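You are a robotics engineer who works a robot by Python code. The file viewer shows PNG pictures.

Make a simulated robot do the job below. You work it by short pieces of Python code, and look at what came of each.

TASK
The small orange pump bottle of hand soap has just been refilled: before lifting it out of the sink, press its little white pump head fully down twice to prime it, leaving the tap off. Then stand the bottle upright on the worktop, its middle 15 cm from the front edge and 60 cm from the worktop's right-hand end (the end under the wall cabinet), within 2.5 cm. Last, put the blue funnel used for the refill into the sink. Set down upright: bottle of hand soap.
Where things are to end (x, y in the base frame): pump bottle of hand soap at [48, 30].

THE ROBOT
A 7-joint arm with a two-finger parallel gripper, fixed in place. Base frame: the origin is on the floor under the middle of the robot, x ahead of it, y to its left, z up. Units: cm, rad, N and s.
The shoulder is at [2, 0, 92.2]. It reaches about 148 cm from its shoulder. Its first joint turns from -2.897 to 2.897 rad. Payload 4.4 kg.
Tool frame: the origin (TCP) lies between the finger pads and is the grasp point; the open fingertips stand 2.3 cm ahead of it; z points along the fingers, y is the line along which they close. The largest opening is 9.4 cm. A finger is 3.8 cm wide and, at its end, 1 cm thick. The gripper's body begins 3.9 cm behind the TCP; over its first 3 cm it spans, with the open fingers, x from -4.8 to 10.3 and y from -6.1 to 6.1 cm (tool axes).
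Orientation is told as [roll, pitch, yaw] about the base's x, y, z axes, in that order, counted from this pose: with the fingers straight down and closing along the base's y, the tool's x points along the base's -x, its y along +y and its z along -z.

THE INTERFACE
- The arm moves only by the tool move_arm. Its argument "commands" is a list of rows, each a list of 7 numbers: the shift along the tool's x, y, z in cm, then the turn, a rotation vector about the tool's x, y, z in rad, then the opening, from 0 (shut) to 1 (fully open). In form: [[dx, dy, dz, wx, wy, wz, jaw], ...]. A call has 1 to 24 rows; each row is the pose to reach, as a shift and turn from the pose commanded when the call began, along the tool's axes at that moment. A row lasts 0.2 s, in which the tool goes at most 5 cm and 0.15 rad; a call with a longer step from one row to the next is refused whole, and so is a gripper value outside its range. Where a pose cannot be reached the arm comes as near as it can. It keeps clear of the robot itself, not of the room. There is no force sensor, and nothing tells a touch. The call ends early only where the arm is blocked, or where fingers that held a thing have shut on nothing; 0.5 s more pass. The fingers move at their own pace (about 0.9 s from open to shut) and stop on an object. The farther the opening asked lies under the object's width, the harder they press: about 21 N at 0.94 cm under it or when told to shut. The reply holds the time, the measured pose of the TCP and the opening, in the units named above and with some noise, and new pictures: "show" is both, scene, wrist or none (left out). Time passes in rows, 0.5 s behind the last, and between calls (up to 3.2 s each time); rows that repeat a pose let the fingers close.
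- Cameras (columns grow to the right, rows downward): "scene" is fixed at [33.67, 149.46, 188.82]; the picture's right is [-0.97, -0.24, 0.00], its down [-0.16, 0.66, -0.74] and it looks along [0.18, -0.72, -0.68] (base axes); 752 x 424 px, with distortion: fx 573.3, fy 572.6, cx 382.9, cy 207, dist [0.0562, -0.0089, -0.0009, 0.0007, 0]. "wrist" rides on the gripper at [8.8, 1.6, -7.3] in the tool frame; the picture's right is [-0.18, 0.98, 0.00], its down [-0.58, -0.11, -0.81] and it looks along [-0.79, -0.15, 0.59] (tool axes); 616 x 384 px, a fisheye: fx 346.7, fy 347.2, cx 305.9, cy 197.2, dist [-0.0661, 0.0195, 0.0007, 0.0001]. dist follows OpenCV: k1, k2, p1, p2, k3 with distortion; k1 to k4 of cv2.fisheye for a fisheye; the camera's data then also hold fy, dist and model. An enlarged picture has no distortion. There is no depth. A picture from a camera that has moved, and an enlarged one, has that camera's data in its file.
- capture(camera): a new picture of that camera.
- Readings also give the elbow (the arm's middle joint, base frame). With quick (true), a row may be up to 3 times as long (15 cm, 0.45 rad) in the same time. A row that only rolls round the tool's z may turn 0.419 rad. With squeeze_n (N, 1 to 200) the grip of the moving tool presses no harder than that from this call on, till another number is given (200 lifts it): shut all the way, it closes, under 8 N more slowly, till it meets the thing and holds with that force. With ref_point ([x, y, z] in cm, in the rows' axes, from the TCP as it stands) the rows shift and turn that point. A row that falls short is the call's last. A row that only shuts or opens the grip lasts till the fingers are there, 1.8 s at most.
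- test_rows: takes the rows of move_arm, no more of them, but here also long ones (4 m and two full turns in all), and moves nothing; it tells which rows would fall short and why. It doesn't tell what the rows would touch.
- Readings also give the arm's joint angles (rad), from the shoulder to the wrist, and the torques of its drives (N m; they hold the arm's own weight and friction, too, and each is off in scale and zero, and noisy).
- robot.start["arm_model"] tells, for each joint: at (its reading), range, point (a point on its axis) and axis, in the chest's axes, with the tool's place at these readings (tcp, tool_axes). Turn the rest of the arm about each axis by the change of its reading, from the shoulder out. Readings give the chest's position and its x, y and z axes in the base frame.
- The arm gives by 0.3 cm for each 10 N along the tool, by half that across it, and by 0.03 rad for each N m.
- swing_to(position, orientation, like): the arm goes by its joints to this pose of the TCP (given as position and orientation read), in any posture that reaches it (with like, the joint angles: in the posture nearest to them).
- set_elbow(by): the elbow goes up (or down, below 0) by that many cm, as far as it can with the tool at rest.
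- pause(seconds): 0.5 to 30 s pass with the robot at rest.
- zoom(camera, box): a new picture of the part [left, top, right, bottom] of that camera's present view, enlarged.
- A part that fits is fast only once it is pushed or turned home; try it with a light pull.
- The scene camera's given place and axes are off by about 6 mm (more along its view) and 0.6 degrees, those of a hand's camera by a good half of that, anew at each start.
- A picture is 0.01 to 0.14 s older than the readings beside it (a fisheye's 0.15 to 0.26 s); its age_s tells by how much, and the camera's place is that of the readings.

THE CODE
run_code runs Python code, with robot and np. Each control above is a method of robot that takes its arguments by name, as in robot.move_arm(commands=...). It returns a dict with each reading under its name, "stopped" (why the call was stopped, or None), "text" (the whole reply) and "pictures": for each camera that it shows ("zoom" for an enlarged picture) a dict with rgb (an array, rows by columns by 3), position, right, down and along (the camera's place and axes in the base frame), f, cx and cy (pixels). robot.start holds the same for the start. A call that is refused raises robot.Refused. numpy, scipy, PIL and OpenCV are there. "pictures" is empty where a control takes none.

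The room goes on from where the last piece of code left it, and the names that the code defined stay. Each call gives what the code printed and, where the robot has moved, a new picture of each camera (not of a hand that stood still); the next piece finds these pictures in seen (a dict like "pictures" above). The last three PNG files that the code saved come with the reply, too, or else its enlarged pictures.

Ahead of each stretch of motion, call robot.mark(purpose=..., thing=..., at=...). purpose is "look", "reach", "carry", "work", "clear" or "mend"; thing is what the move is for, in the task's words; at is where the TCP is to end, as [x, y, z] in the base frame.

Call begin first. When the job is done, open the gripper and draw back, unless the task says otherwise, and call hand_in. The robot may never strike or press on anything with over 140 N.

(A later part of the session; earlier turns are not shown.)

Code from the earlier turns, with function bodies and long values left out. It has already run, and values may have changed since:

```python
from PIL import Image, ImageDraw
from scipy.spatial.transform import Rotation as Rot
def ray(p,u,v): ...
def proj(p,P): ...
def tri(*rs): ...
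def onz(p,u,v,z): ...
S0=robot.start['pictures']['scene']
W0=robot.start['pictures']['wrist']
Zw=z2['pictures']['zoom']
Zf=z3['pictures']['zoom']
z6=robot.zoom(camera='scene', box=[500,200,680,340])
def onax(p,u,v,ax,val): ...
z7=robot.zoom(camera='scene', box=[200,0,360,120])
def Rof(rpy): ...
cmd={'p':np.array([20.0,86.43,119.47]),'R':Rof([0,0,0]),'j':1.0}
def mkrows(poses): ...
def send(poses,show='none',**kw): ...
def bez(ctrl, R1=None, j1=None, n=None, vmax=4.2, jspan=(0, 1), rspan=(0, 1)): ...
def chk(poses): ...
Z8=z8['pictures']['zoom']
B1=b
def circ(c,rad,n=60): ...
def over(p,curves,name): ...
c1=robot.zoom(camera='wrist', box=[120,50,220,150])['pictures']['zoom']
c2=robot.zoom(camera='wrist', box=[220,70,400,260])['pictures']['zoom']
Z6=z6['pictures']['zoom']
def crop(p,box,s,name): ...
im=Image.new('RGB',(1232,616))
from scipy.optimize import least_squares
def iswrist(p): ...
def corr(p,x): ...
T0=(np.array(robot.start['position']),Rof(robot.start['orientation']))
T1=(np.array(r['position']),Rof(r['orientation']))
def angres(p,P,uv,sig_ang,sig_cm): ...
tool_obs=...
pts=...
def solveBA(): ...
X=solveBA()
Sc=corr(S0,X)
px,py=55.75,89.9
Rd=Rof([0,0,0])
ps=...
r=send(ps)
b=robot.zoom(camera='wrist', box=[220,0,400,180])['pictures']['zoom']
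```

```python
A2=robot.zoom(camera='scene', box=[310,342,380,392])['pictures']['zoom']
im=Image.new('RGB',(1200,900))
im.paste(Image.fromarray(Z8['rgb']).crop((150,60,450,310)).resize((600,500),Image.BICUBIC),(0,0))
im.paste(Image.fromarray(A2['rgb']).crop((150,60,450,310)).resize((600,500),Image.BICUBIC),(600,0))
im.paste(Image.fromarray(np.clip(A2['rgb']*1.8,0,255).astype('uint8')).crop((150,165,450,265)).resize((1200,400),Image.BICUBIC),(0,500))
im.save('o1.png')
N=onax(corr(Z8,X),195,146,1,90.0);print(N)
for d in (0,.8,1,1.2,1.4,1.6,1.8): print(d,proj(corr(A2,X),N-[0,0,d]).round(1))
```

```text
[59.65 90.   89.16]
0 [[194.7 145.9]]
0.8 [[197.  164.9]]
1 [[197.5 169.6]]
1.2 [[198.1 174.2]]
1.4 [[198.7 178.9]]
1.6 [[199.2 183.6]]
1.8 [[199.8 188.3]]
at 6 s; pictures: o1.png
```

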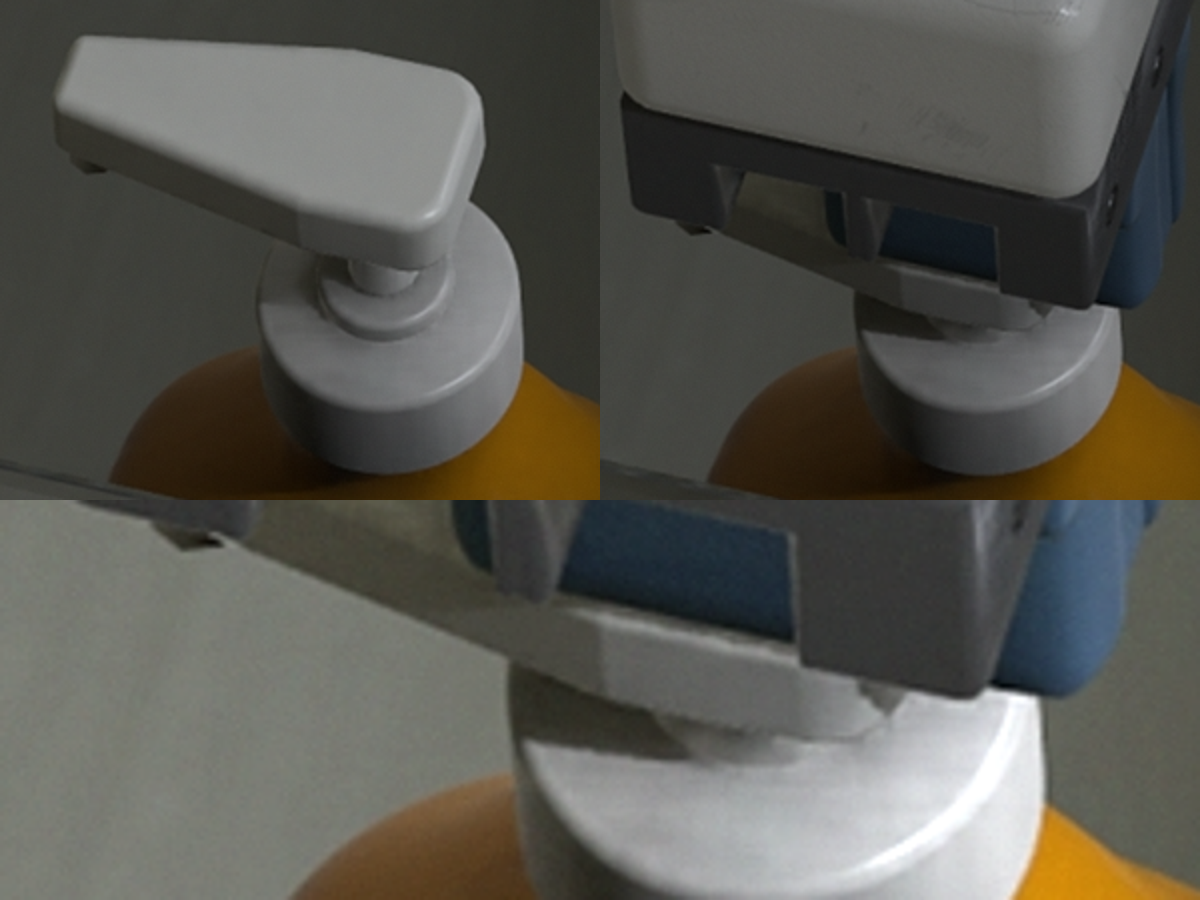

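```python
robot.mark(purpose='work',thing='pump head of the hand soap bottle (first press, to its stop)',at=[px,py,90.75])
r=send([(np.array([px,py,zz]),Rd,0.0) for zz in (91.0,90.75)])
A3=robot.zoom(camera='scene', box=[310,342,380,392])['pictures']['zoom']
def side(ps_,name,box=(150,60,450,310)):
    w,h=box[2]-box[0],box[3]-box[1]
    im=Image.new('RGB',(2*w*len(ps_),2*h))
    for i,p in enumerate(ps_): im.paste(Image.fromarray(p['rgb']).crop(box).resize((2*w,2*h),Image.BICUBIC),(2*w*i,0))
    im.save(name)
side([A2,A3],'o1.png')
```

```text
cmd [55.75 89.9  90.75] | t 7.0 pos [55.9, 90.11, 92.04] ori [0.003, -0.004, 0.0] w 0.0 stopped None
   q [-1.031, 0.611, 0.279, 1.218, -0.002, 1.028, 1.031] tau [7.74, -44.36, -30.08, -12.17, -1.14, -0.75, -0.13] elbow [27.18, 41.9, 137.54]
at 7 s; pictures: scene, wrist, o1.png
```

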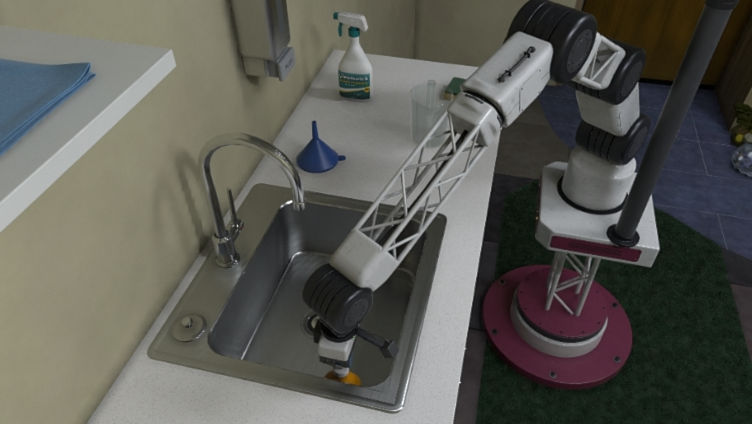

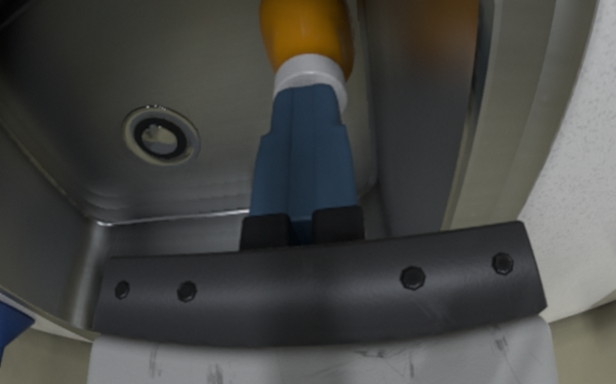

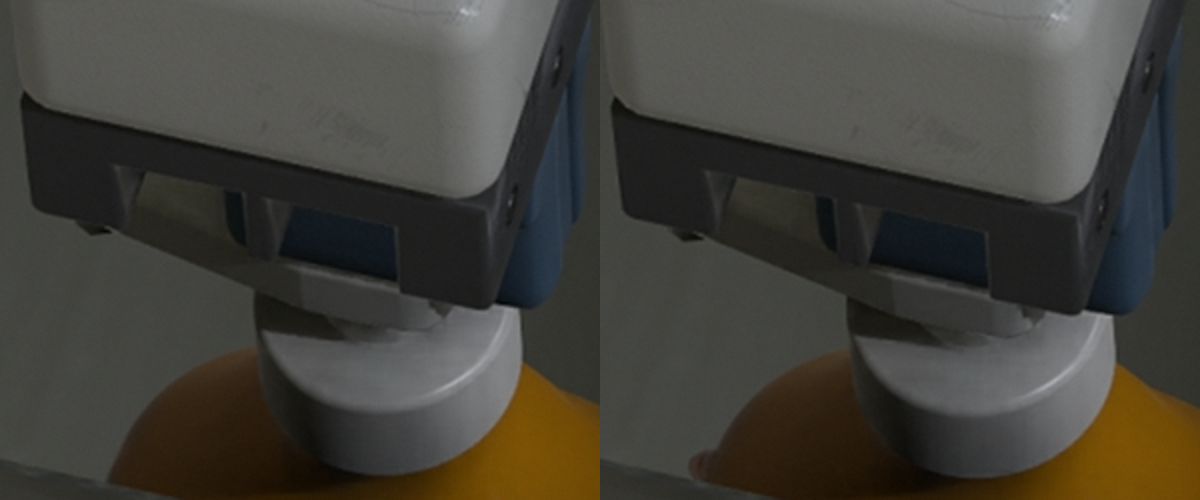

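```python
robot.mark(purpose='work',thing='pump head of the hand soap bottle (let it rise between the presses)',at=[px,py,94.0])
r=send([(np.array([px,py,zz]),Rd,0.0) for zz in (91.5,92.5,93.4,94.0)])
A4=robot.zoom(camera='scene', box=[310,342,380,392])['pictures']['zoom']
B4=robot.zoom(camera='wrist', box=[220,0,400,180])['pictures']['zoom']
side([Z8,A4],'o1.png');Image.fromarray(B4['rgb']).save('o2.png')
```

```text
cmd [55.75 89.9  94.  ] | t 8.2 pos [55.8, 89.78, 93.84] ori [-0.001, -0.003, 0.003] w 0.0 stopped None
   q [-1.031, 0.599, 0.272, 1.218, -0.005, 1.051, 1.033] tau [3.49, -71.13, -51.93, -25.04, -0.6, 0.17, -0.11] elbow [26.59, 40.98, 138.2]
at 8 s; pictures: scene, wrist, o1.png, o2.png
```

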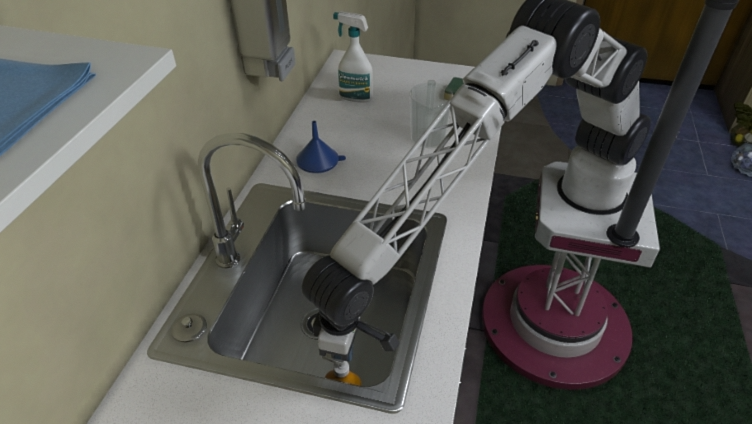

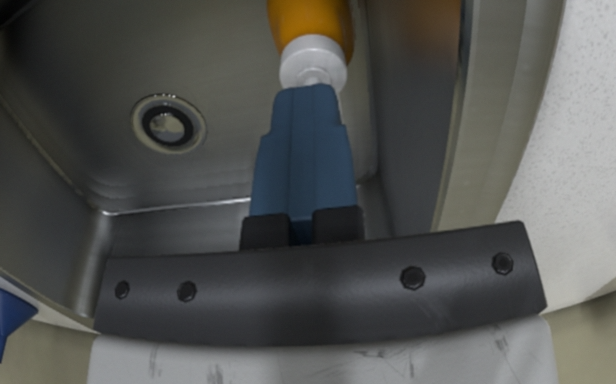

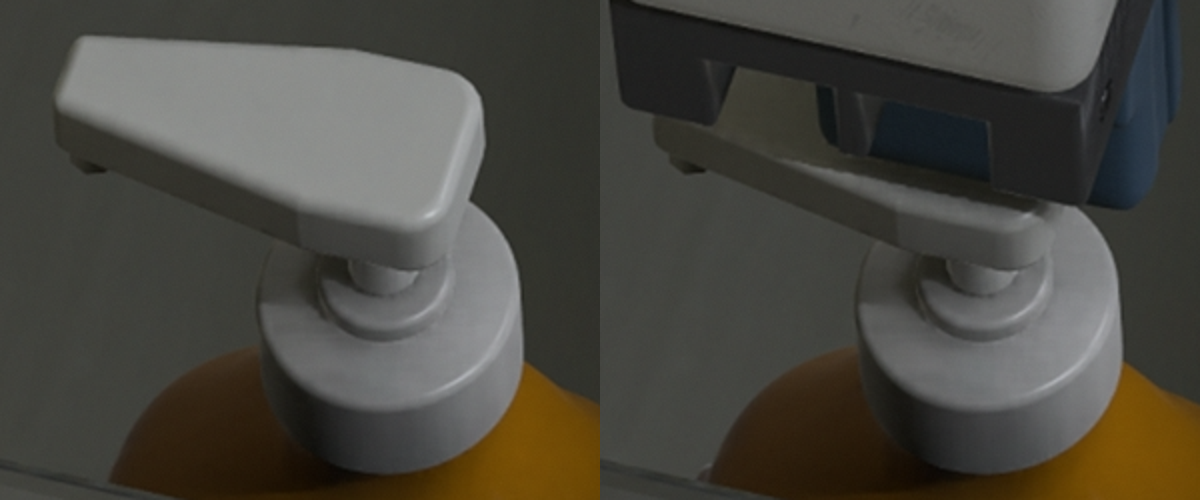

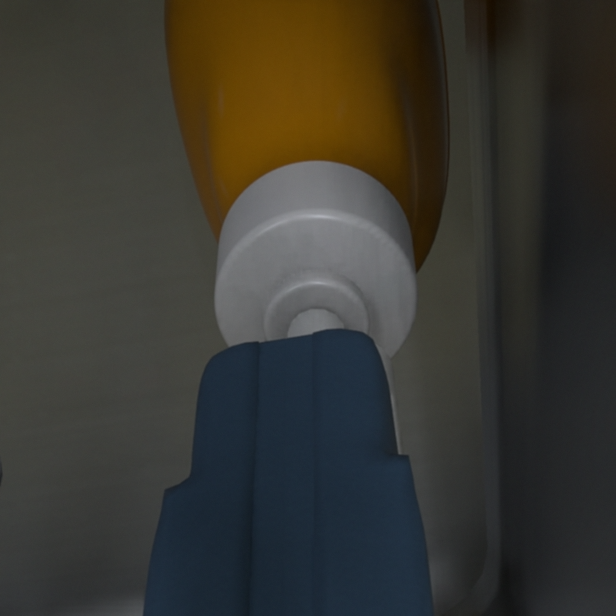

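```python
T4=(np.array(r['position']),Rof(r['orientation']))
robot.mark(purpose='work',thing='pump head of the hand soap bottle (second press)',at=[px,py,90.8])
r=send([(np.array([px,py,zz]),Rd,0.0) for zz in (93.4,92.7,92.0,91.4,91.0,90.8)])
A5=robot.zoom(camera='scene', box=[310,342,380,392])['pictures']['zoom']
side([A3,A5],'o1.png')
pts['collar'].append((B4,(315,300)))
X=solveBA()
W5=seen['wrist']
for uv in [(462,30),(450,120),(435,220)]: print('rim inner edge',onz(corr(W5,X),*uv,91.3))
```

```text
cmd [55.75 89.9  90.8 ] | t 9.8 pos [55.94, 89.93, 92.01] ori [0.004, -0.005, 0.002] w 0.0 stopped None
   q [-1.031, 0.611, 0.281, 1.216, -0.003, 1.028, 1.031] tau [6.17, -49.05, -33.38, -13.77, -0.81, -0.63, -0.23] elbow [26.9, 41.79, 137.38]
cost 5.07597456577313 scene [ 0.2   -0.231  0.817 -0.001  0.003 -0.002] wrist [-0.211  0.157  0.352  0.002 -0.002 -0.003]
headback [55.17 89.87 91.04] [0.2  0.1  0.35]
collar [56.07 89.81 87.73] [0.2  0.08 0.34]
nozzle [59.8  89.9  91.12] [0.27 0.19 0.37]
drain [67.28 72.2  74.45] [0.34 0.36 0.58]
c1 [42.46 98.23 91.69] [0.19 0.15 0.32]
c2 [42.55 46.27 91.89] [0.36 0.68 0.63]
rim inner edge [52.47 95.14 91.3 ]
rim inner edge [56.42 95.02 91.3 ]
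rim inner edge [63.72 95.21 91.3 ]
at 10 s; pictures: scene, wrist, o1.png
```

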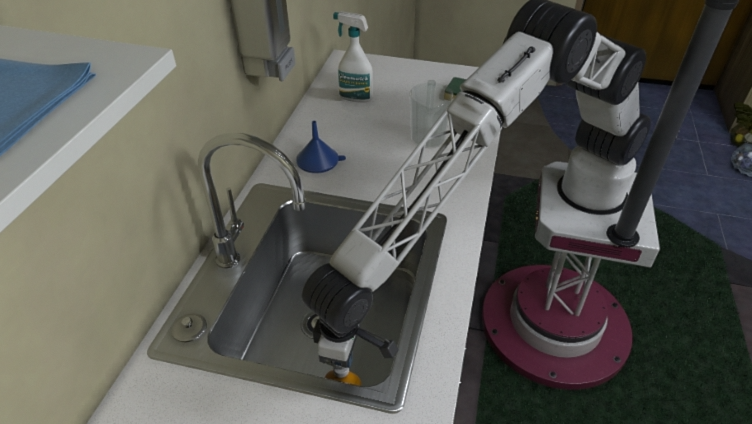

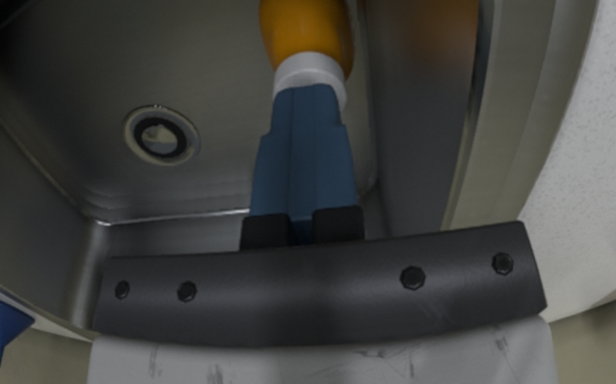

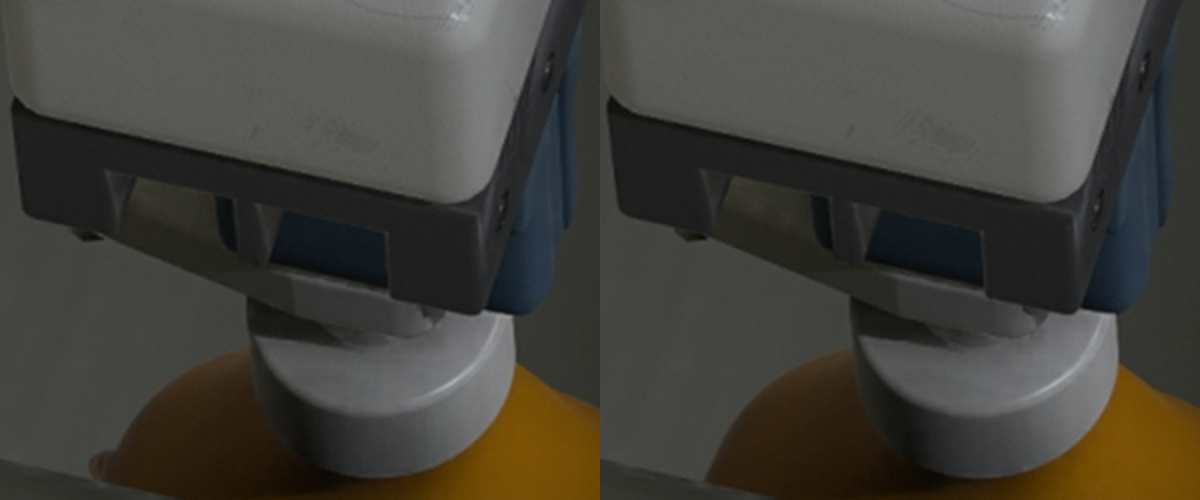

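```python
gx,gy,gz=56.05,89.92,88.4
robot.mark(purpose='reach',thing='pump bottle of hand soap (collar)',at=[gx,gy,gz])
r=send([(np.array(p),Rd,j) for p,j in [([px,py,91.5],0),([px,py,92.5],0),([px,py,93.5],0),([55.9,py,94.1],.62),([gx,gy,94.3],.62)]])
A6=robot.zoom(camera='scene', box=[310,342,380,392])['pictures']['zoom']
B6=robot.zoom(camera='wrist', box=[180,0,440,260])['pictures']['zoom']
```

```text
cmd [56.05 89.92 94.3 ] | t 11.5 pos [56.05, 89.89, 94.19] ori [-0.002, 0.001, 0.001] w 5.83 stopped None
   q [-1.028, 0.602, 0.271, 1.21, 0.0, 1.063, 1.026] tau [3.46, -71.81, -52.26, -24.87, -0.51, 0.11, -0.16] elbow [26.8, 41.31, 138.06]
at 12 s; pictures: scene, wrist, 034_zoom.png, 035_zoom.png
```

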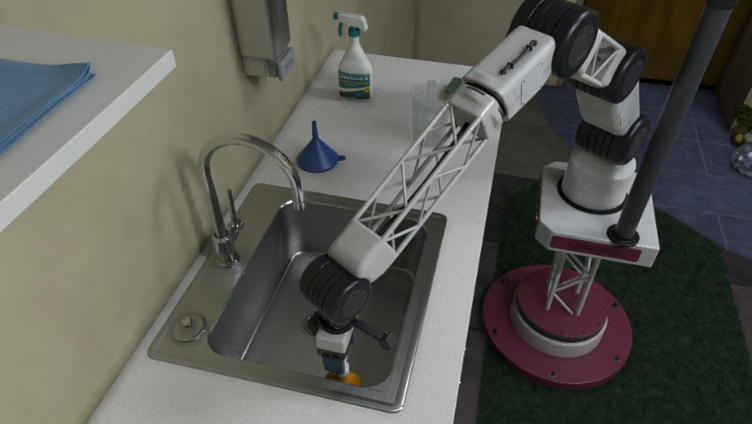

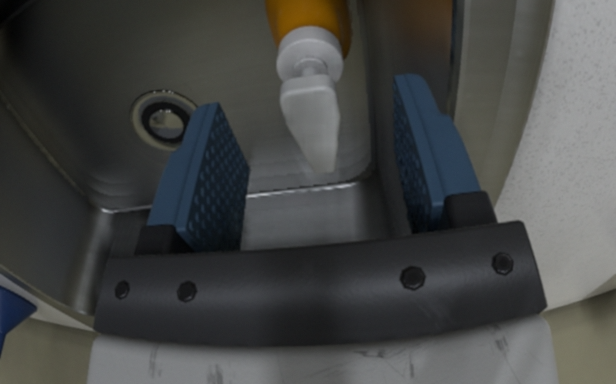

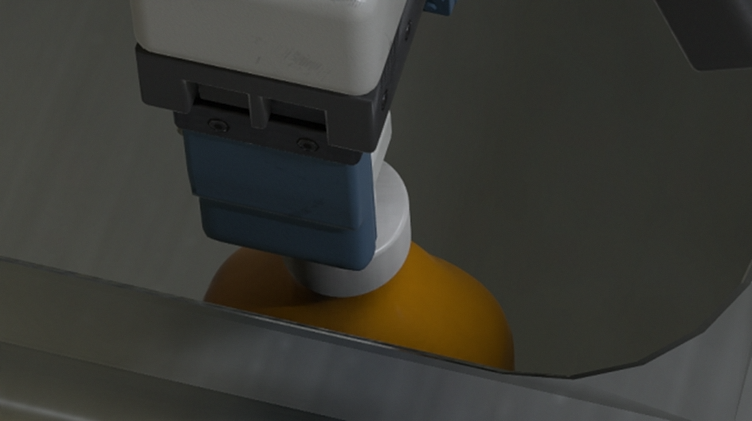

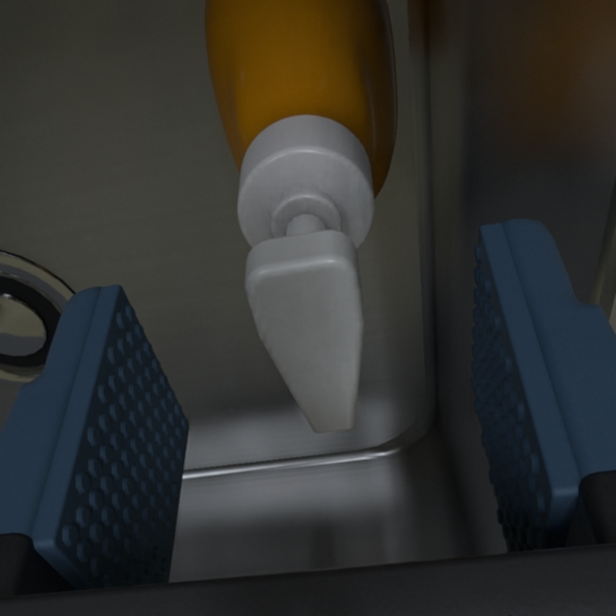

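```python
pts['collar'].append((B6,(306,208)));pts['headback'].append((B6,(301,271)));pts['nozzle'].append((B6,(334,429)))
X=solveBA()
Bc=corr(B6,X)
print('collar near top',onax(Bc,305,147,0,56.07-1.5),'near bottom',onax(Bc,305,115,0,56.07-1.55))
print('B4',onax(corr(B4,X),315,214,0,56.07-1.5),onax(corr(B4,X),315,161,0,56.07-1.55))
print('scene',onax(corr(Z8,X),337,263,1,89.85+1.5),onax(corr(Z8,X),337,296,1,89.85+1.55))
```

```text
cost 8.081460608011831 scene [ 0.212 -0.235  0.883 -0.002  0.003 -0.003] wrist [-0.234  0.157  0.347  0.001 -0.001 -0.002]
headback [55.13 89.96 91.19] [0.19 0.08 0.29]
collar [56.04 89.88 87.79] [0.19 0.07 0.32]
nozzle [59.74 89.98 91.1 ] [0.26 0.09 0.26]
drain [67.22 72.32 74.55] [0.33 0.34 0.54]
c1 [42.44 98.28 91.75] [0.19 0.15 0.31]
c2 [42.55 46.36 91.88] [0.36 0.66 0.6 ]
collar near top [54.57 90.22 88.08] near bottom [54.52 90.23 86.86]
B4 [54.57 90.02 88.07] [54.52 90.04 86.75]
scene [55.83 91.35 87.72] [55.88 91.4  86.35]
at 12 s; pictures: none, as the robot has not moved
```

```python
gz=88.55
robot.mark(purpose='reach',thing='pump bottle of hand soap (collar)',at=[gx,gy,gz])
ps=[(np.array([gx,gy,zz]),Rd,j) for zz,j in [(93.4,.6),(91.8,.55),(90.2,.52),(89.1,.5),(gz,.5),(gz,0.0)]]
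r=send(ps)
A7=robot.zoom(camera='scene', box=[295,320,395,400])['pictures']['zoom']
B7=robot.zoom(camera='wrist', box=[180,0,440,260])['pictures']['zoom']
```

```text
cmd [56.05 89.92 88.55] | t 13.6 pos [55.96, 89.79, 88.4] ori [-0.002, 0.002, 0.001] w 3.05 stopped None
   q [-1.028, 0.628, 0.298, 1.218, 0.0, 0.998, 1.026] tau [3.99, -72.96, -52.56, -23.91, -0.55, 0.23, -0.16] elbow [27.45, 42.75, 135.99]
at 14 s; pictures: scene, wrist, 038_zoom.png, 039_zoom.png
```

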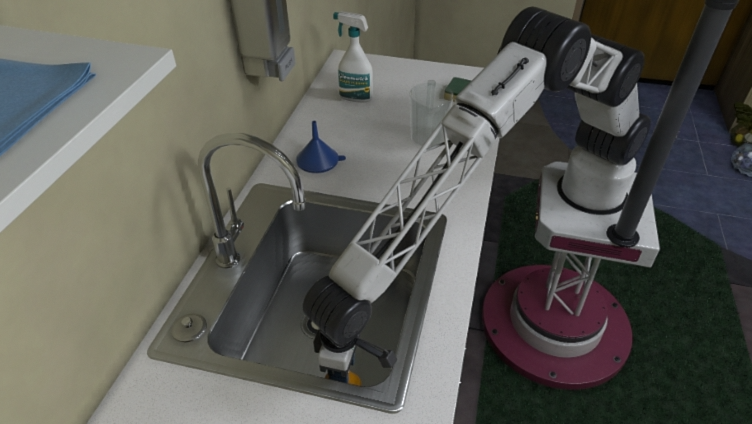

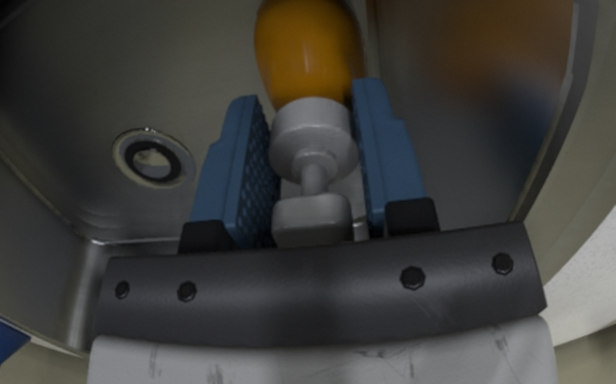

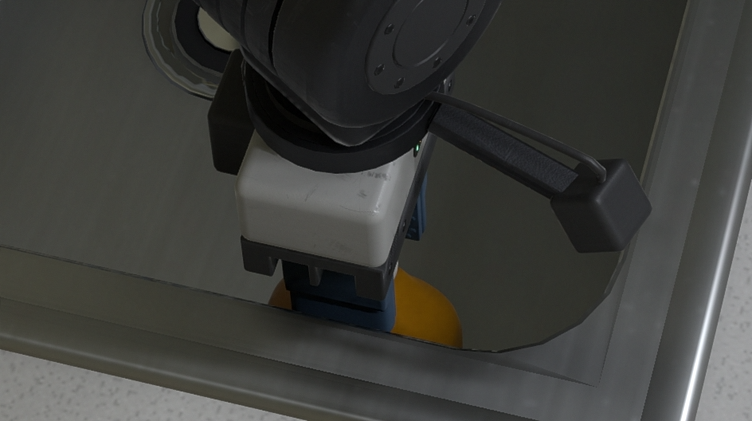

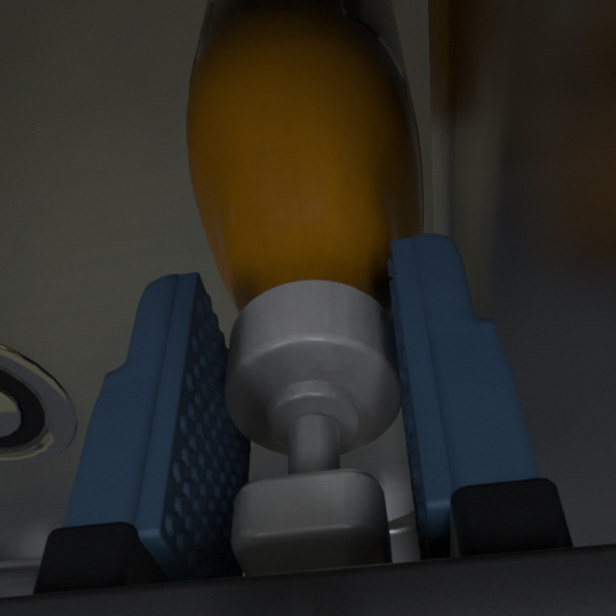

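```python
ps=bez([[56,89.5,106],[54,86,117],[49,48,112],[48,30,116],[48,30,108.0]],vmax=4.2)
for p,_,_ in ps: print(p.round(1),end=' ')
print()
t=chk(ps)
if 'every row is in reach' in t['text']:
    robot.mark(purpose='carry',thing='pump bottle of hand soap',at=[48,30,105.4])
    r=send(ps)
    A8=robot.zoom(camera='scene', box=[380,100,500,200])['pictures']['zoom']
    B8=robot.zoom(camera='wrist', box=[180,0,440,260])['pictures']['zoom']
```

```text
[56.  89.9 89.5] [56.  89.8 92.1] [55.9 89.2 96. ] [55.6 88.1 99.8] [ 55.1  86.2 103.2] [ 54.6  83.4 106. ] [ 54.   80.1 108.1] [ 53.5  76.5 109.7] [ 52.9  72.7 110.8] [ 52.3  68.9 111.7] [ 51.8  65.  112.3] [ 51.3  61.1 112.7] [ 50.8  57.1 113. ] [ 50.3  53.2 113.2] [ 49.8  49.2 113.3] [ 49.4  45.3 113.2] [ 49.   41.3 113. ] [ 48.6  37.4 112.6] [ 48.3  33.5 111.8] [ 48.1  30.9 110.3] [ 48.   30.  108.6] [ 48.  30. 108.] 
n 22 max step 3.98 max turn 0.0
every row is in reach
cmd [ 48.  30. 108.] | t 18.5 pos [48.22, 30.2, 108.13] ori [-0.002, 0.002, 0.001] w 3.05 stopped None
   q [-0.578, -0.223, 0.351, 2.065, -0.002, 0.953, 0.576] tau [4.24, -25.37, -35.6, -25.45, -0.46, 0.09, -0.2] elbow [3.39, 0.87, 158.12]
at 19 s; pictures: scene, wrist, 043_zoom.png, 044_zoom.png
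```

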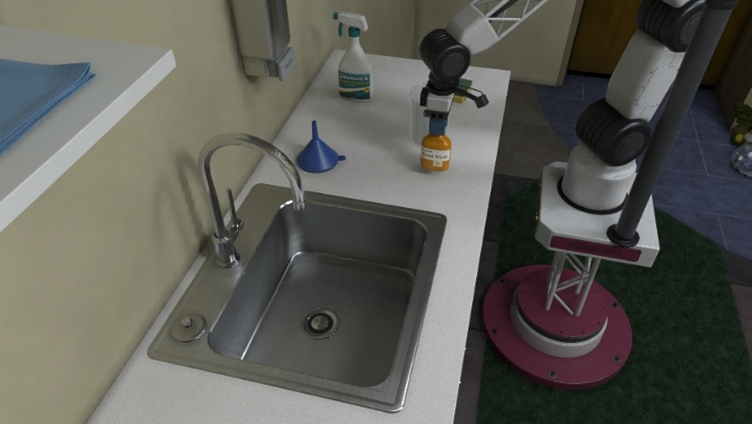

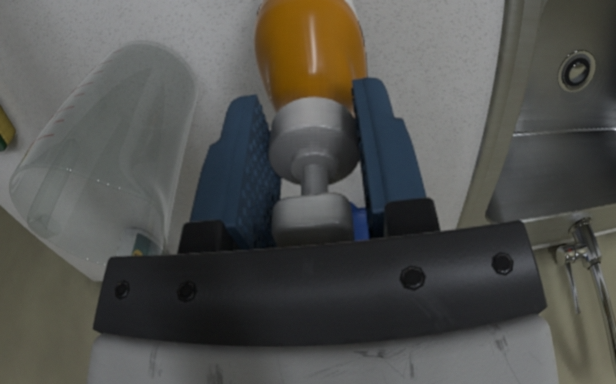

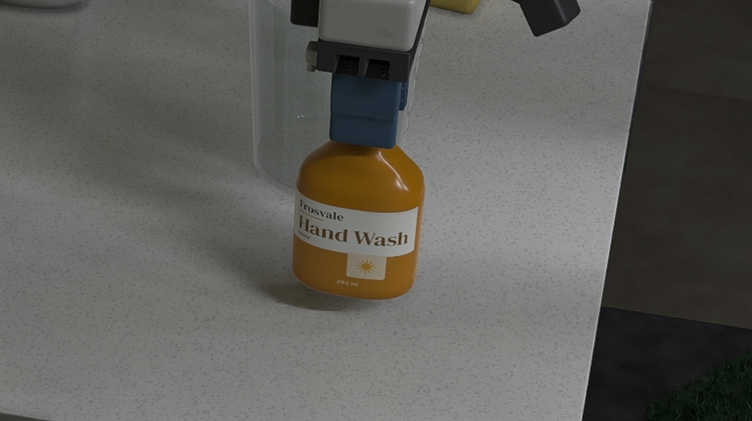

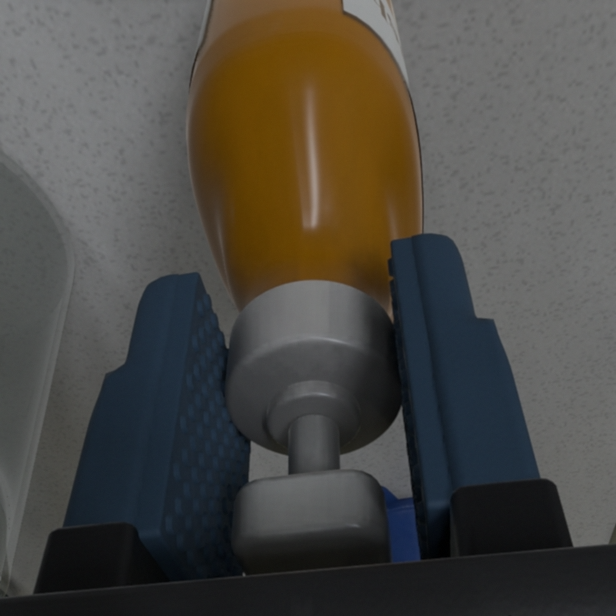

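```python
T8=(np.array([48.1,30.1,108.07]),Rof(r['orientation']));W8=seen['wrist']
print(proj(corr(A8,X),T8[0]+T8[1]@np.array([0,2.37,2.25])))
tool_obs.append((A8,T8,[0,2.37,2.25],(362,144.5),.15))
pts['drain'].append((W8,(577,70.5)))
X=solveBA()
Ac=corr(A8,X)
print('bottom',onax(Ac,348,297,1,32.3))
Sc=corr(S0,X)
for zz in (91,91.5): print(onz(Sc,510.5,71,zz),onz(Sc,333,50,zz),onz(Sc,453,423,zz),onz(corr(W0,X),280,72.5,zz), onz(corr(W8,X),492,100,zz),onz(Sc,400,206.5,zz))
```

```text
[[361.47887619 140.82626196]]
cost 8.301928630964168 scene [ 0.199 -0.213  0.73  -0.001  0.003 -0.003] wrist [-0.231  0.163  0.344  0.002 -0.001 -0.002]
headback [55.16 89.96 91.16] [0.18 0.08 0.27]
collar [56.07 89.87 87.75] [0.18 0.07 0.29]
nozzle [59.79 89.97 91.06] [0.24 0.09 0.24]
drain [67.33 72.19 74.34] [0.17 0.17 0.22]
c1 [42.45 98.28 91.72] [0.19 0.15 0.29]
c2 [42.6  46.21 91.79] [0.29 0.55 0.51]
bottom [48.21 32.3  94.  ]
[ 32.91 -29.94  91.  ] [ 95.12 -29.6   91.  ] [32.91 97.83 91.  ] [33.78 80.3  91.  ] [60.   45.58 91.  ] [54.28 44.7  91.  ]
[ 32.91 -29.02  91.5 ] [ 94.81 -28.68  91.5 ] [32.92 98.09 91.5 ] [33.47 80.4  91.5 ] [59.58 45.29 91.5 ] [54.17 45.23 91.5 ]
at 19 s; pictures: none, as the robot has not moved
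```

```python
robot.mark(purpose='carry',thing='pump bottle of hand soap',at=[48,30,105.0])
r=send([(np.array([48,30,zz]),Rd,0.0) for zz in (107.3,106.4,105.7,105.25,105.0)])
A9=robot.zoom(camera='scene', box=[380,100,500,200])['pictures']['zoom']
B9=robot.zoom(camera='wrist', box=[180,0,440,260])['pictures']['zoom']
```

```text
cmd [ 48.  30. 105.] | t 19.9 pos [48.14, 30.21, 105.43] ori [-0.002, 0.001, 0.001] w 3.05 stopped None
   q [-0.578, -0.213, 0.374, 2.077, -0.002, 0.908, 0.578] tau [3.71, -17.42, -25.76, -18.34, -0.66, -0.66, -0.14] elbow [4.6, 1.62, 157.97]
at 20 s; pictures: scene, wrist, 047_zoom.png, 048_zoom.png
```

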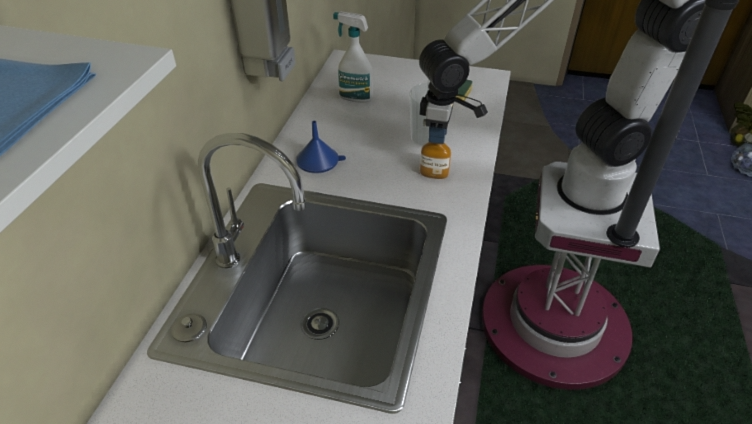

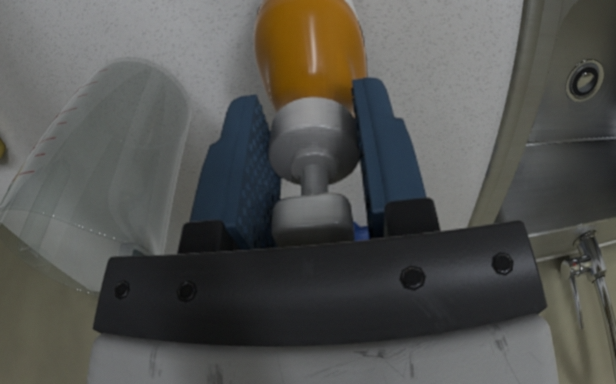

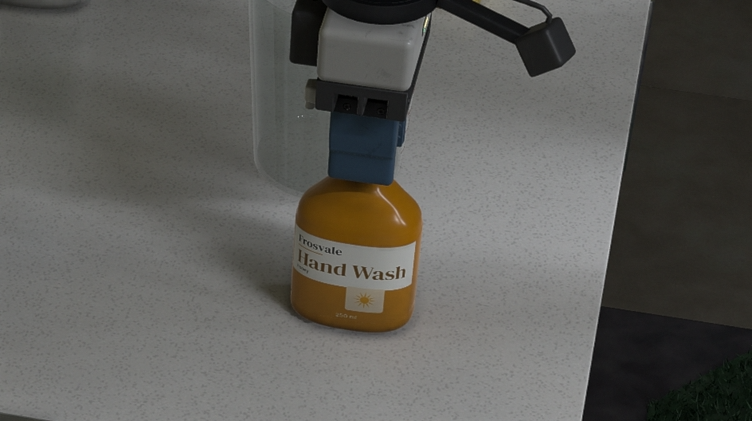

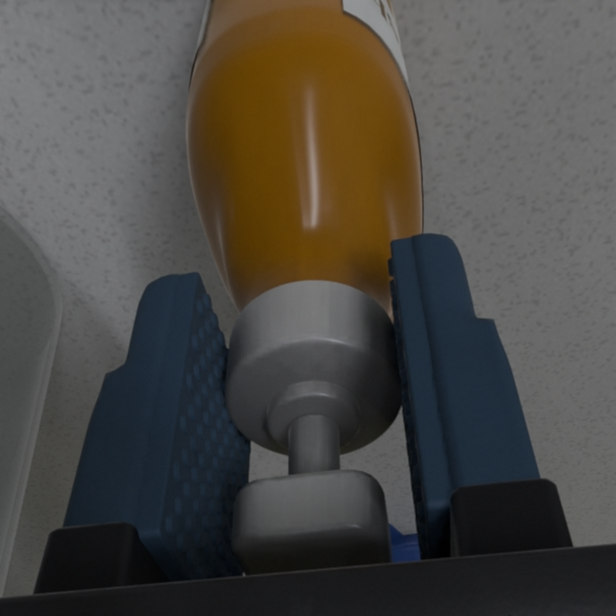

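```python
F0=robot.zoom(camera='scene', box=[280,112,360,180])['pictures']['zoom']
Zfc=corr(Zf,X);ZW=91.3
E=np.array([onz(Zfc,*uv,ZW+.1) for uv in [(234,275),(246,305),(280,328),(330,337),(380,329),(420,308),(441,270)]])
s=least_squares(lambda c:np.hypot(E[:,0]-c[0],E[:,1]-c[1])-c[2],[80,31,5.7]);print(s.x,s.fun.round(2))
fc=s.x
print('tip',onax(Zfc,322,82,1,fc[1]),'cone top',onax(Zfc,329,166,1,fc[1]))
Z7=corr(z7['pictures']['zoom'],X)
dw=onax(Z7,250,258,0,95);print('dispenser at wall',dw,'button',onax(Z7,382,283,1,dw[1]),onax(Z7,360,207,1,dw[1]+.5))
over(corr(F0,X),[circ([fc[0],fc[1],ZW+.1],fc[2]),circ([fc[0],fc[1],103.5],.55),circ([fc[0],fc[1],98.1],.8)],'o1.png')
th=0.40;Rf=Rof([0,-th,0]);G=np.array([fc[0],fc[1],101.3]);pre=G-7*Rf[:,2]
print(G,pre)
```

```text
[80.2175717  32.20171719  5.69807227] [ 0.04 -0.05 -0.02  0.03  0.    0.01 -0.02]
tip [ 80.15  32.2  103.96] cone top [80.19 32.2  98.56]
dispenser at wall [ 95.    36.81 118.13] button [ 85.49  36.81 117.56] [ 86.12  37.31 123.39]
[ 80.2175717   32.20171719 101.3       ] [ 77.49164331  32.20171719 107.74742696]
at 20 s; pictures: o1.png
```

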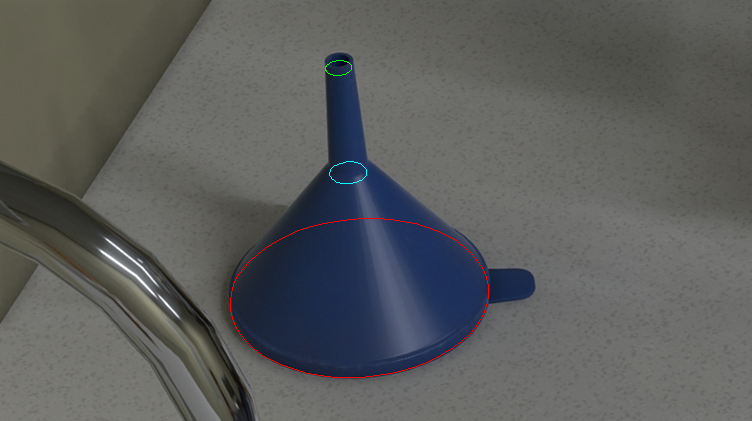

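```python
G=np.array([80.2,32.2,101.8]);pre=G-7*Rf[:,2]
rel=[(np.array([48,30,105.3]),Rd,0.33),(np.array([48,30,105.3]),Rd,0.58)]+[(np.array([48,30,zz]),Rd,0.58) for zz in (106.3,108.3,110.5,111.8)]
sv=dict(cmd);cmd.update(p=rel[-1][0],j=.58)
ps=bez([[50,30.1,115],[73,32.2,115],pre],R1=Rf,j1=0.5,vmax=4.0,rspan=(0.1,0.85))
cmd.update(sv)
for p,R_,_ in ps: print(p.round(1),'cam',(p+R_@np.array([8.8,1.6,-7.3])).round(1))
t=chk(rel+ps)
if 'every row is in reach' in t['text']:
    robot.mark(purpose='clear',thing='pump bottle of hand soap',at=[48,30,111.8])
    r=send(rel)
    if r['stopped'] is None and r['width']>5:
        robot.mark(purpose='reach',thing='blue funnel',at=G.tolist())
        r=send(ps)
        A10=robot.zoom(camera='scene', box=[280,70,480,190])['pictures']['zoom']
        B10=robot.zoom(camera='wrist', box=[180,0,440,260])['pictures']['zoom']
```

```text
[ 48.7  30.  112.4] cam [ 39.9  31.6 119.7]
[ 51.   30.2 113.2] cam [ 42.1  31.8 120.5]
[ 54.7  30.5 113.7] cam [ 45.4  32.1 120.4]
[ 58.5  30.9 113.9] cam [ 48.8  32.5 120. ]
[ 62.2  31.2 113.7] cam [ 52.2  32.8 119.2]
[ 66.   31.5 113.3] cam [ 55.6  33.1 118.1]
[ 69.7  31.8 112.6] cam [ 59.   33.4 116.7]
[ 73.3  32.  111.4] cam [ 62.3  33.6 114.8]
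[ 75.8  32.2 109.9] cam [ 64.9  33.8 113.2]
[ 77.1  32.2 108.7] cam [ 66.2  33.8 112. ]
[ 77.5  32.2 108.2] cam [ 66.5  33.8 111.5]
n 17 max step 3.78 max turn 0.064
every row is in reach
cmd [ 48.   30.  111.8] | t 22.0 pos [48.17, 30.12, 111.74] ori [-0.002, 0.001, 0.001] w 5.45 stopped None
   q [-0.578, -0.243, 0.325, 2.046, -0.002, 1.014, 0.576] tau [4.21, -22.83, -33.16, -24.67, -0.54, 0.09, -0.19] elbow [1.86, -0.28, 158.34]
cmd [ 77.47  32.2  108.25] | t 24.6 pos [77.39, 32.37, 108.03] ori [0.001, -0.397, 0.001] w 4.83 stopped None
   q [-0.44, 0.063, 0.372, 1.716, -0.278, 0.644, 0.634] tau [3.63, -44.33, -43.03, -24.13, -0.73, -0.37, -0.12] elbow [20.98, 9.05, 154.42]
at 25 s; pictures: scene, wrist, 054_zoom.png, 055_zoom.png
```

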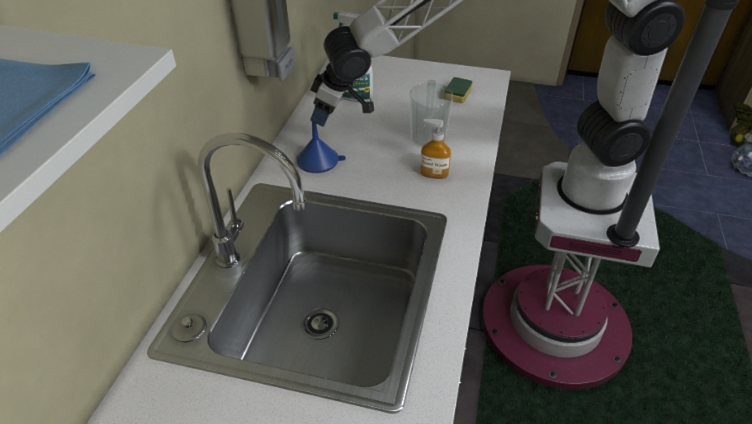

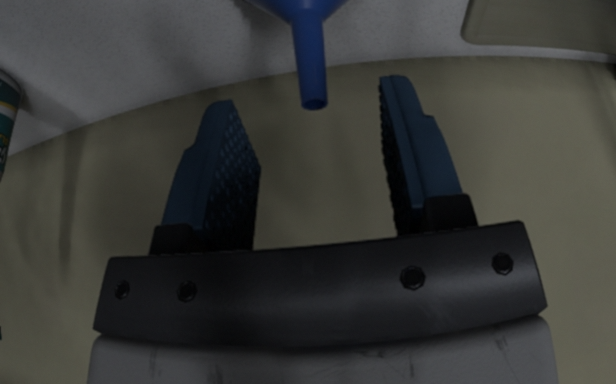

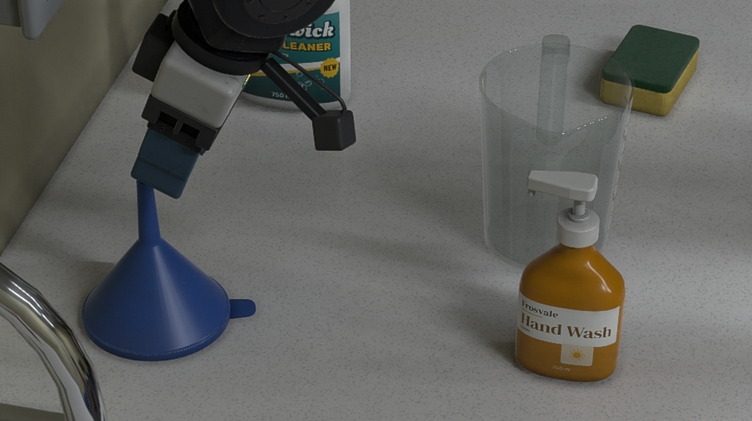

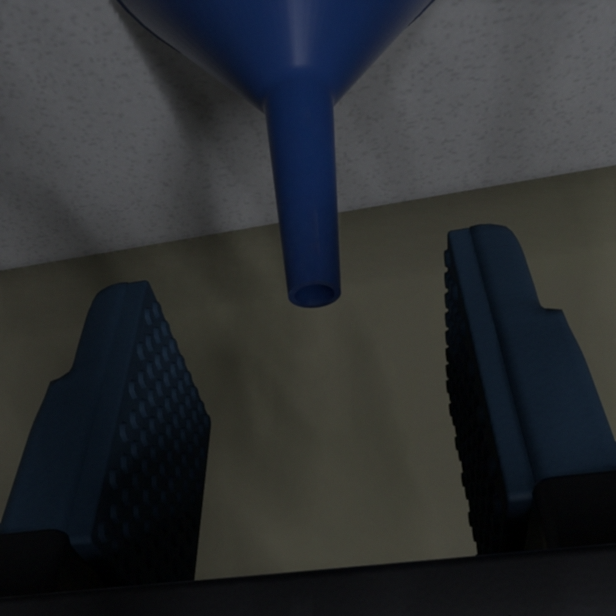

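```python
tip,e=tri(ray(corr(F0,X),339,59),ray(corr(B10,X),314,294));print(tip,e)
assert np.linalg.norm(tip-[80.2,32.2,104])<1.0
G=np.array([tip[0],(tip[1]+32.2)/2,101.7])
p0=cmd['p'].copy()
ps=[(p0+(G-p0)*u,Rf,j) for u,j in [(.12,.5),(.38,.46),(.68,.42),(.9,.38),(1,.38),(1,0.0)]]
robot.mark(purpose='reach',thing='blue funnel',at=G.tolist())
r=send(ps,squeeze_n=12)
A11=robot.zoom(camera='scene', box=[270,90,400,190])['pictures']['zoom']
B11=robot.zoom(camera='wrist', box=[180,0,440,260])['pictures']['zoom']
```

```text
[ 80.19  32.15 103.9 ] [0.02, 0.02]
cmd [ 80.19  32.17 101.7 ] | t 27.5 pos [80.42, 32.4, 101.6] ori [0.003, -0.397, 0.001] w 1.79 stopped None
   q [-0.424, 0.133, 0.41, 1.686, -0.3, 0.567, 0.649] tau [4.26, -48.05, -44.37, -23.63, -0.65, -0.37, -0.23] elbow [25.94, 10.93, 152.36]
at 28 s; pictures: scene, wrist, 058_zoom.png, 059_zoom.png
```

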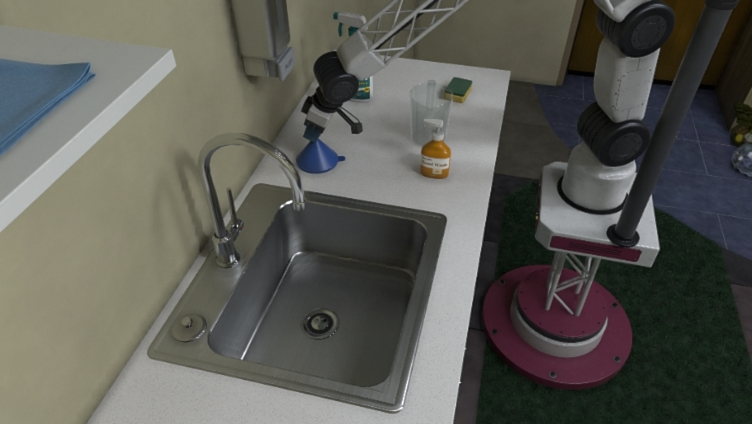

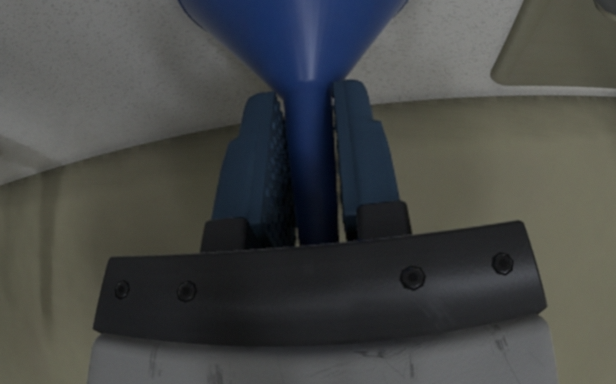

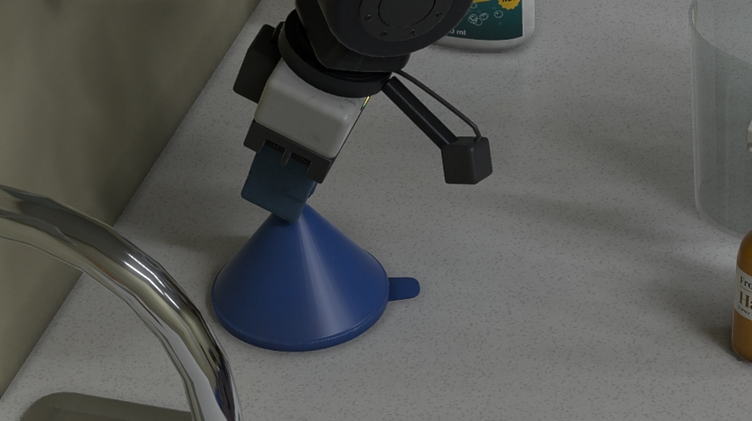

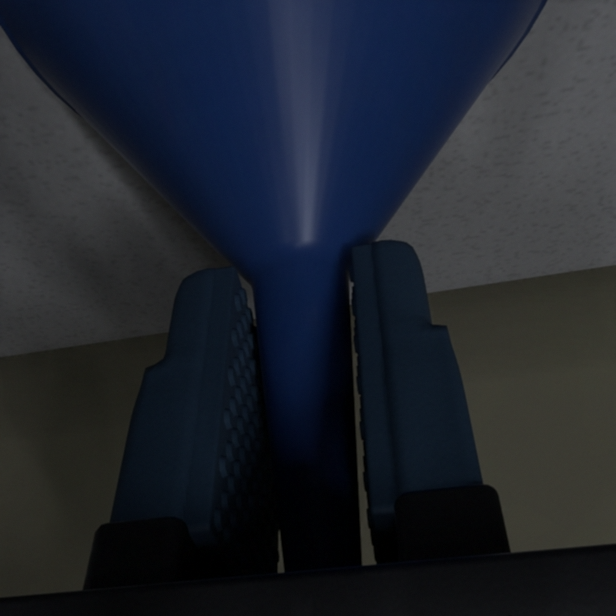

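```python
Tz=robot.zoom(camera='scene', box=[170,120,340,280])['pictures']['zoom']
over(corr(Tz,X),[circ([88.6,71.9,91.6],2.7),np.array([[88.6,71.9,91.6],[88.6,71.9,118]]+[[79.1+9.5*np.cos(a_),71.9,117.5+9.5*np.sin(a_)] for a_ in np.linspace(0,np.pi,30)]+[[69.6,71.9,112]])],'o1.png')
```

```text
at 28 s; pictures: o1.png
```

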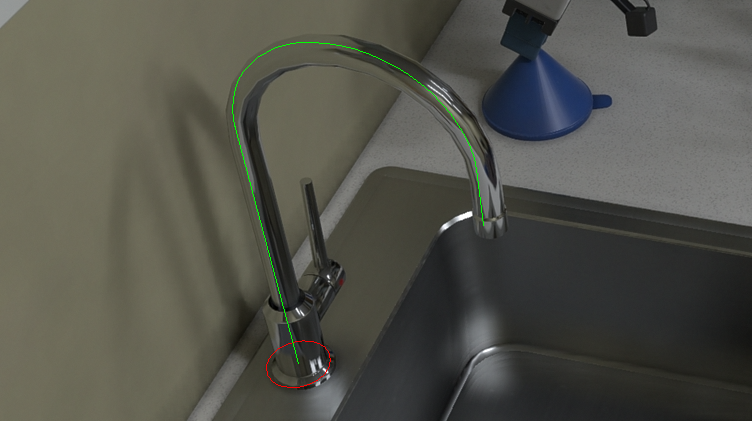

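```python
D=np.array([63.5,60.0,84.7])
ps=bez([[79.5,33,109],[70,50,111],[62.5,62,114],[63.5,60,102],D+[0,0,2.2]],vmax=4.0)
for p,R_,_ in ps: print(p.round(1),'rim far edge y',round(p[1]-5.7,1),'bottom z',round(p[2]-10.35,1))
ok=all(p[2]-10.35>94 or p[1]-5.7>52 or p[1]+5.7<44 for p,_,_ in ps);print(ok)
t=chk(ps)
if ok and 'every row is in reach' in t['text']:
    robot.mark(purpose='carry',thing='blue funnel',at=D.tolist())
    r=send(ps)
    A12=robot.zoom(camera='scene', box=[260,200,440,340])['pictures']['zoom']
    B12=robot.zoom(camera='wrist', box=[180,0,440,260])['pictures']['zoom']
```

```text
[ 80.   32.4 102.6] rim far edge y 26.7 bottom z 92.2
[ 79.3  33.6 104.5] rim far edge y 27.9 bottom z 94.1
[ 77.7  36.3 106.4] rim far edge y 30.6 bottom z 96.1
[ 76.   39.2 107.8] rim far edge y 33.5 bottom z 97.4
[ 74.2  42.3 108.7] rim far edge y 36.6 bottom z 98.3
[ 72.4  45.5 109.3] rim far edge y 39.8 bottom z 98.9
[ 70.5  48.6 109.5] rim far edge y 42.9 bottom z 99.2
[ 68.6  51.8 109.3] rim far edge y 46.1 bottom z 98.9
[ 66.8  54.9 108.3] rim far edge y 49.2 bottom z 98.0
[ 65.2  57.4 106.2] rim far edge y 51.7 bottom z 95.9
[ 64.2  59.  103.1] rim far edge y 53.3 bottom z 92.7
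[63.7 59.8 99.5] rim far edge y 54.1 bottom z 89.1
[63.5 60.  95.8] rim far edge y 54.3 bottom z 85.5
[63.5 60.  92.1] rim far edge y 54.3 bottom z 81.8
[63.5 60.  89.2] rim far edge y 54.3 bottom z 78.9
[63.5 60.  87.5] rim far edge y 54.3 bottom z 77.1
[63.5 60.  86.9] rim far edge y 54.3 bottom z 76.6
True
n 17 max step 3.7 max turn 0.0
every row is in reach
cmd [63.5 60.  86.9] | t 31.3 pos [63.52, 60.01, 86.81] ori [0.003, -0.397, 0.001] w 1.79 stopped None
   q [-0.831, 0.257, 0.51, 1.637, -0.588, 0.539, 1.311] tau [3.79, -54.72, -46.4, -20.91, -0.84, -0.05, -0.15] elbow [25.87, 26.06, 146.22]
at 31 s; pictures: scene, wrist, 064_zoom.png, 065_zoom.png
```

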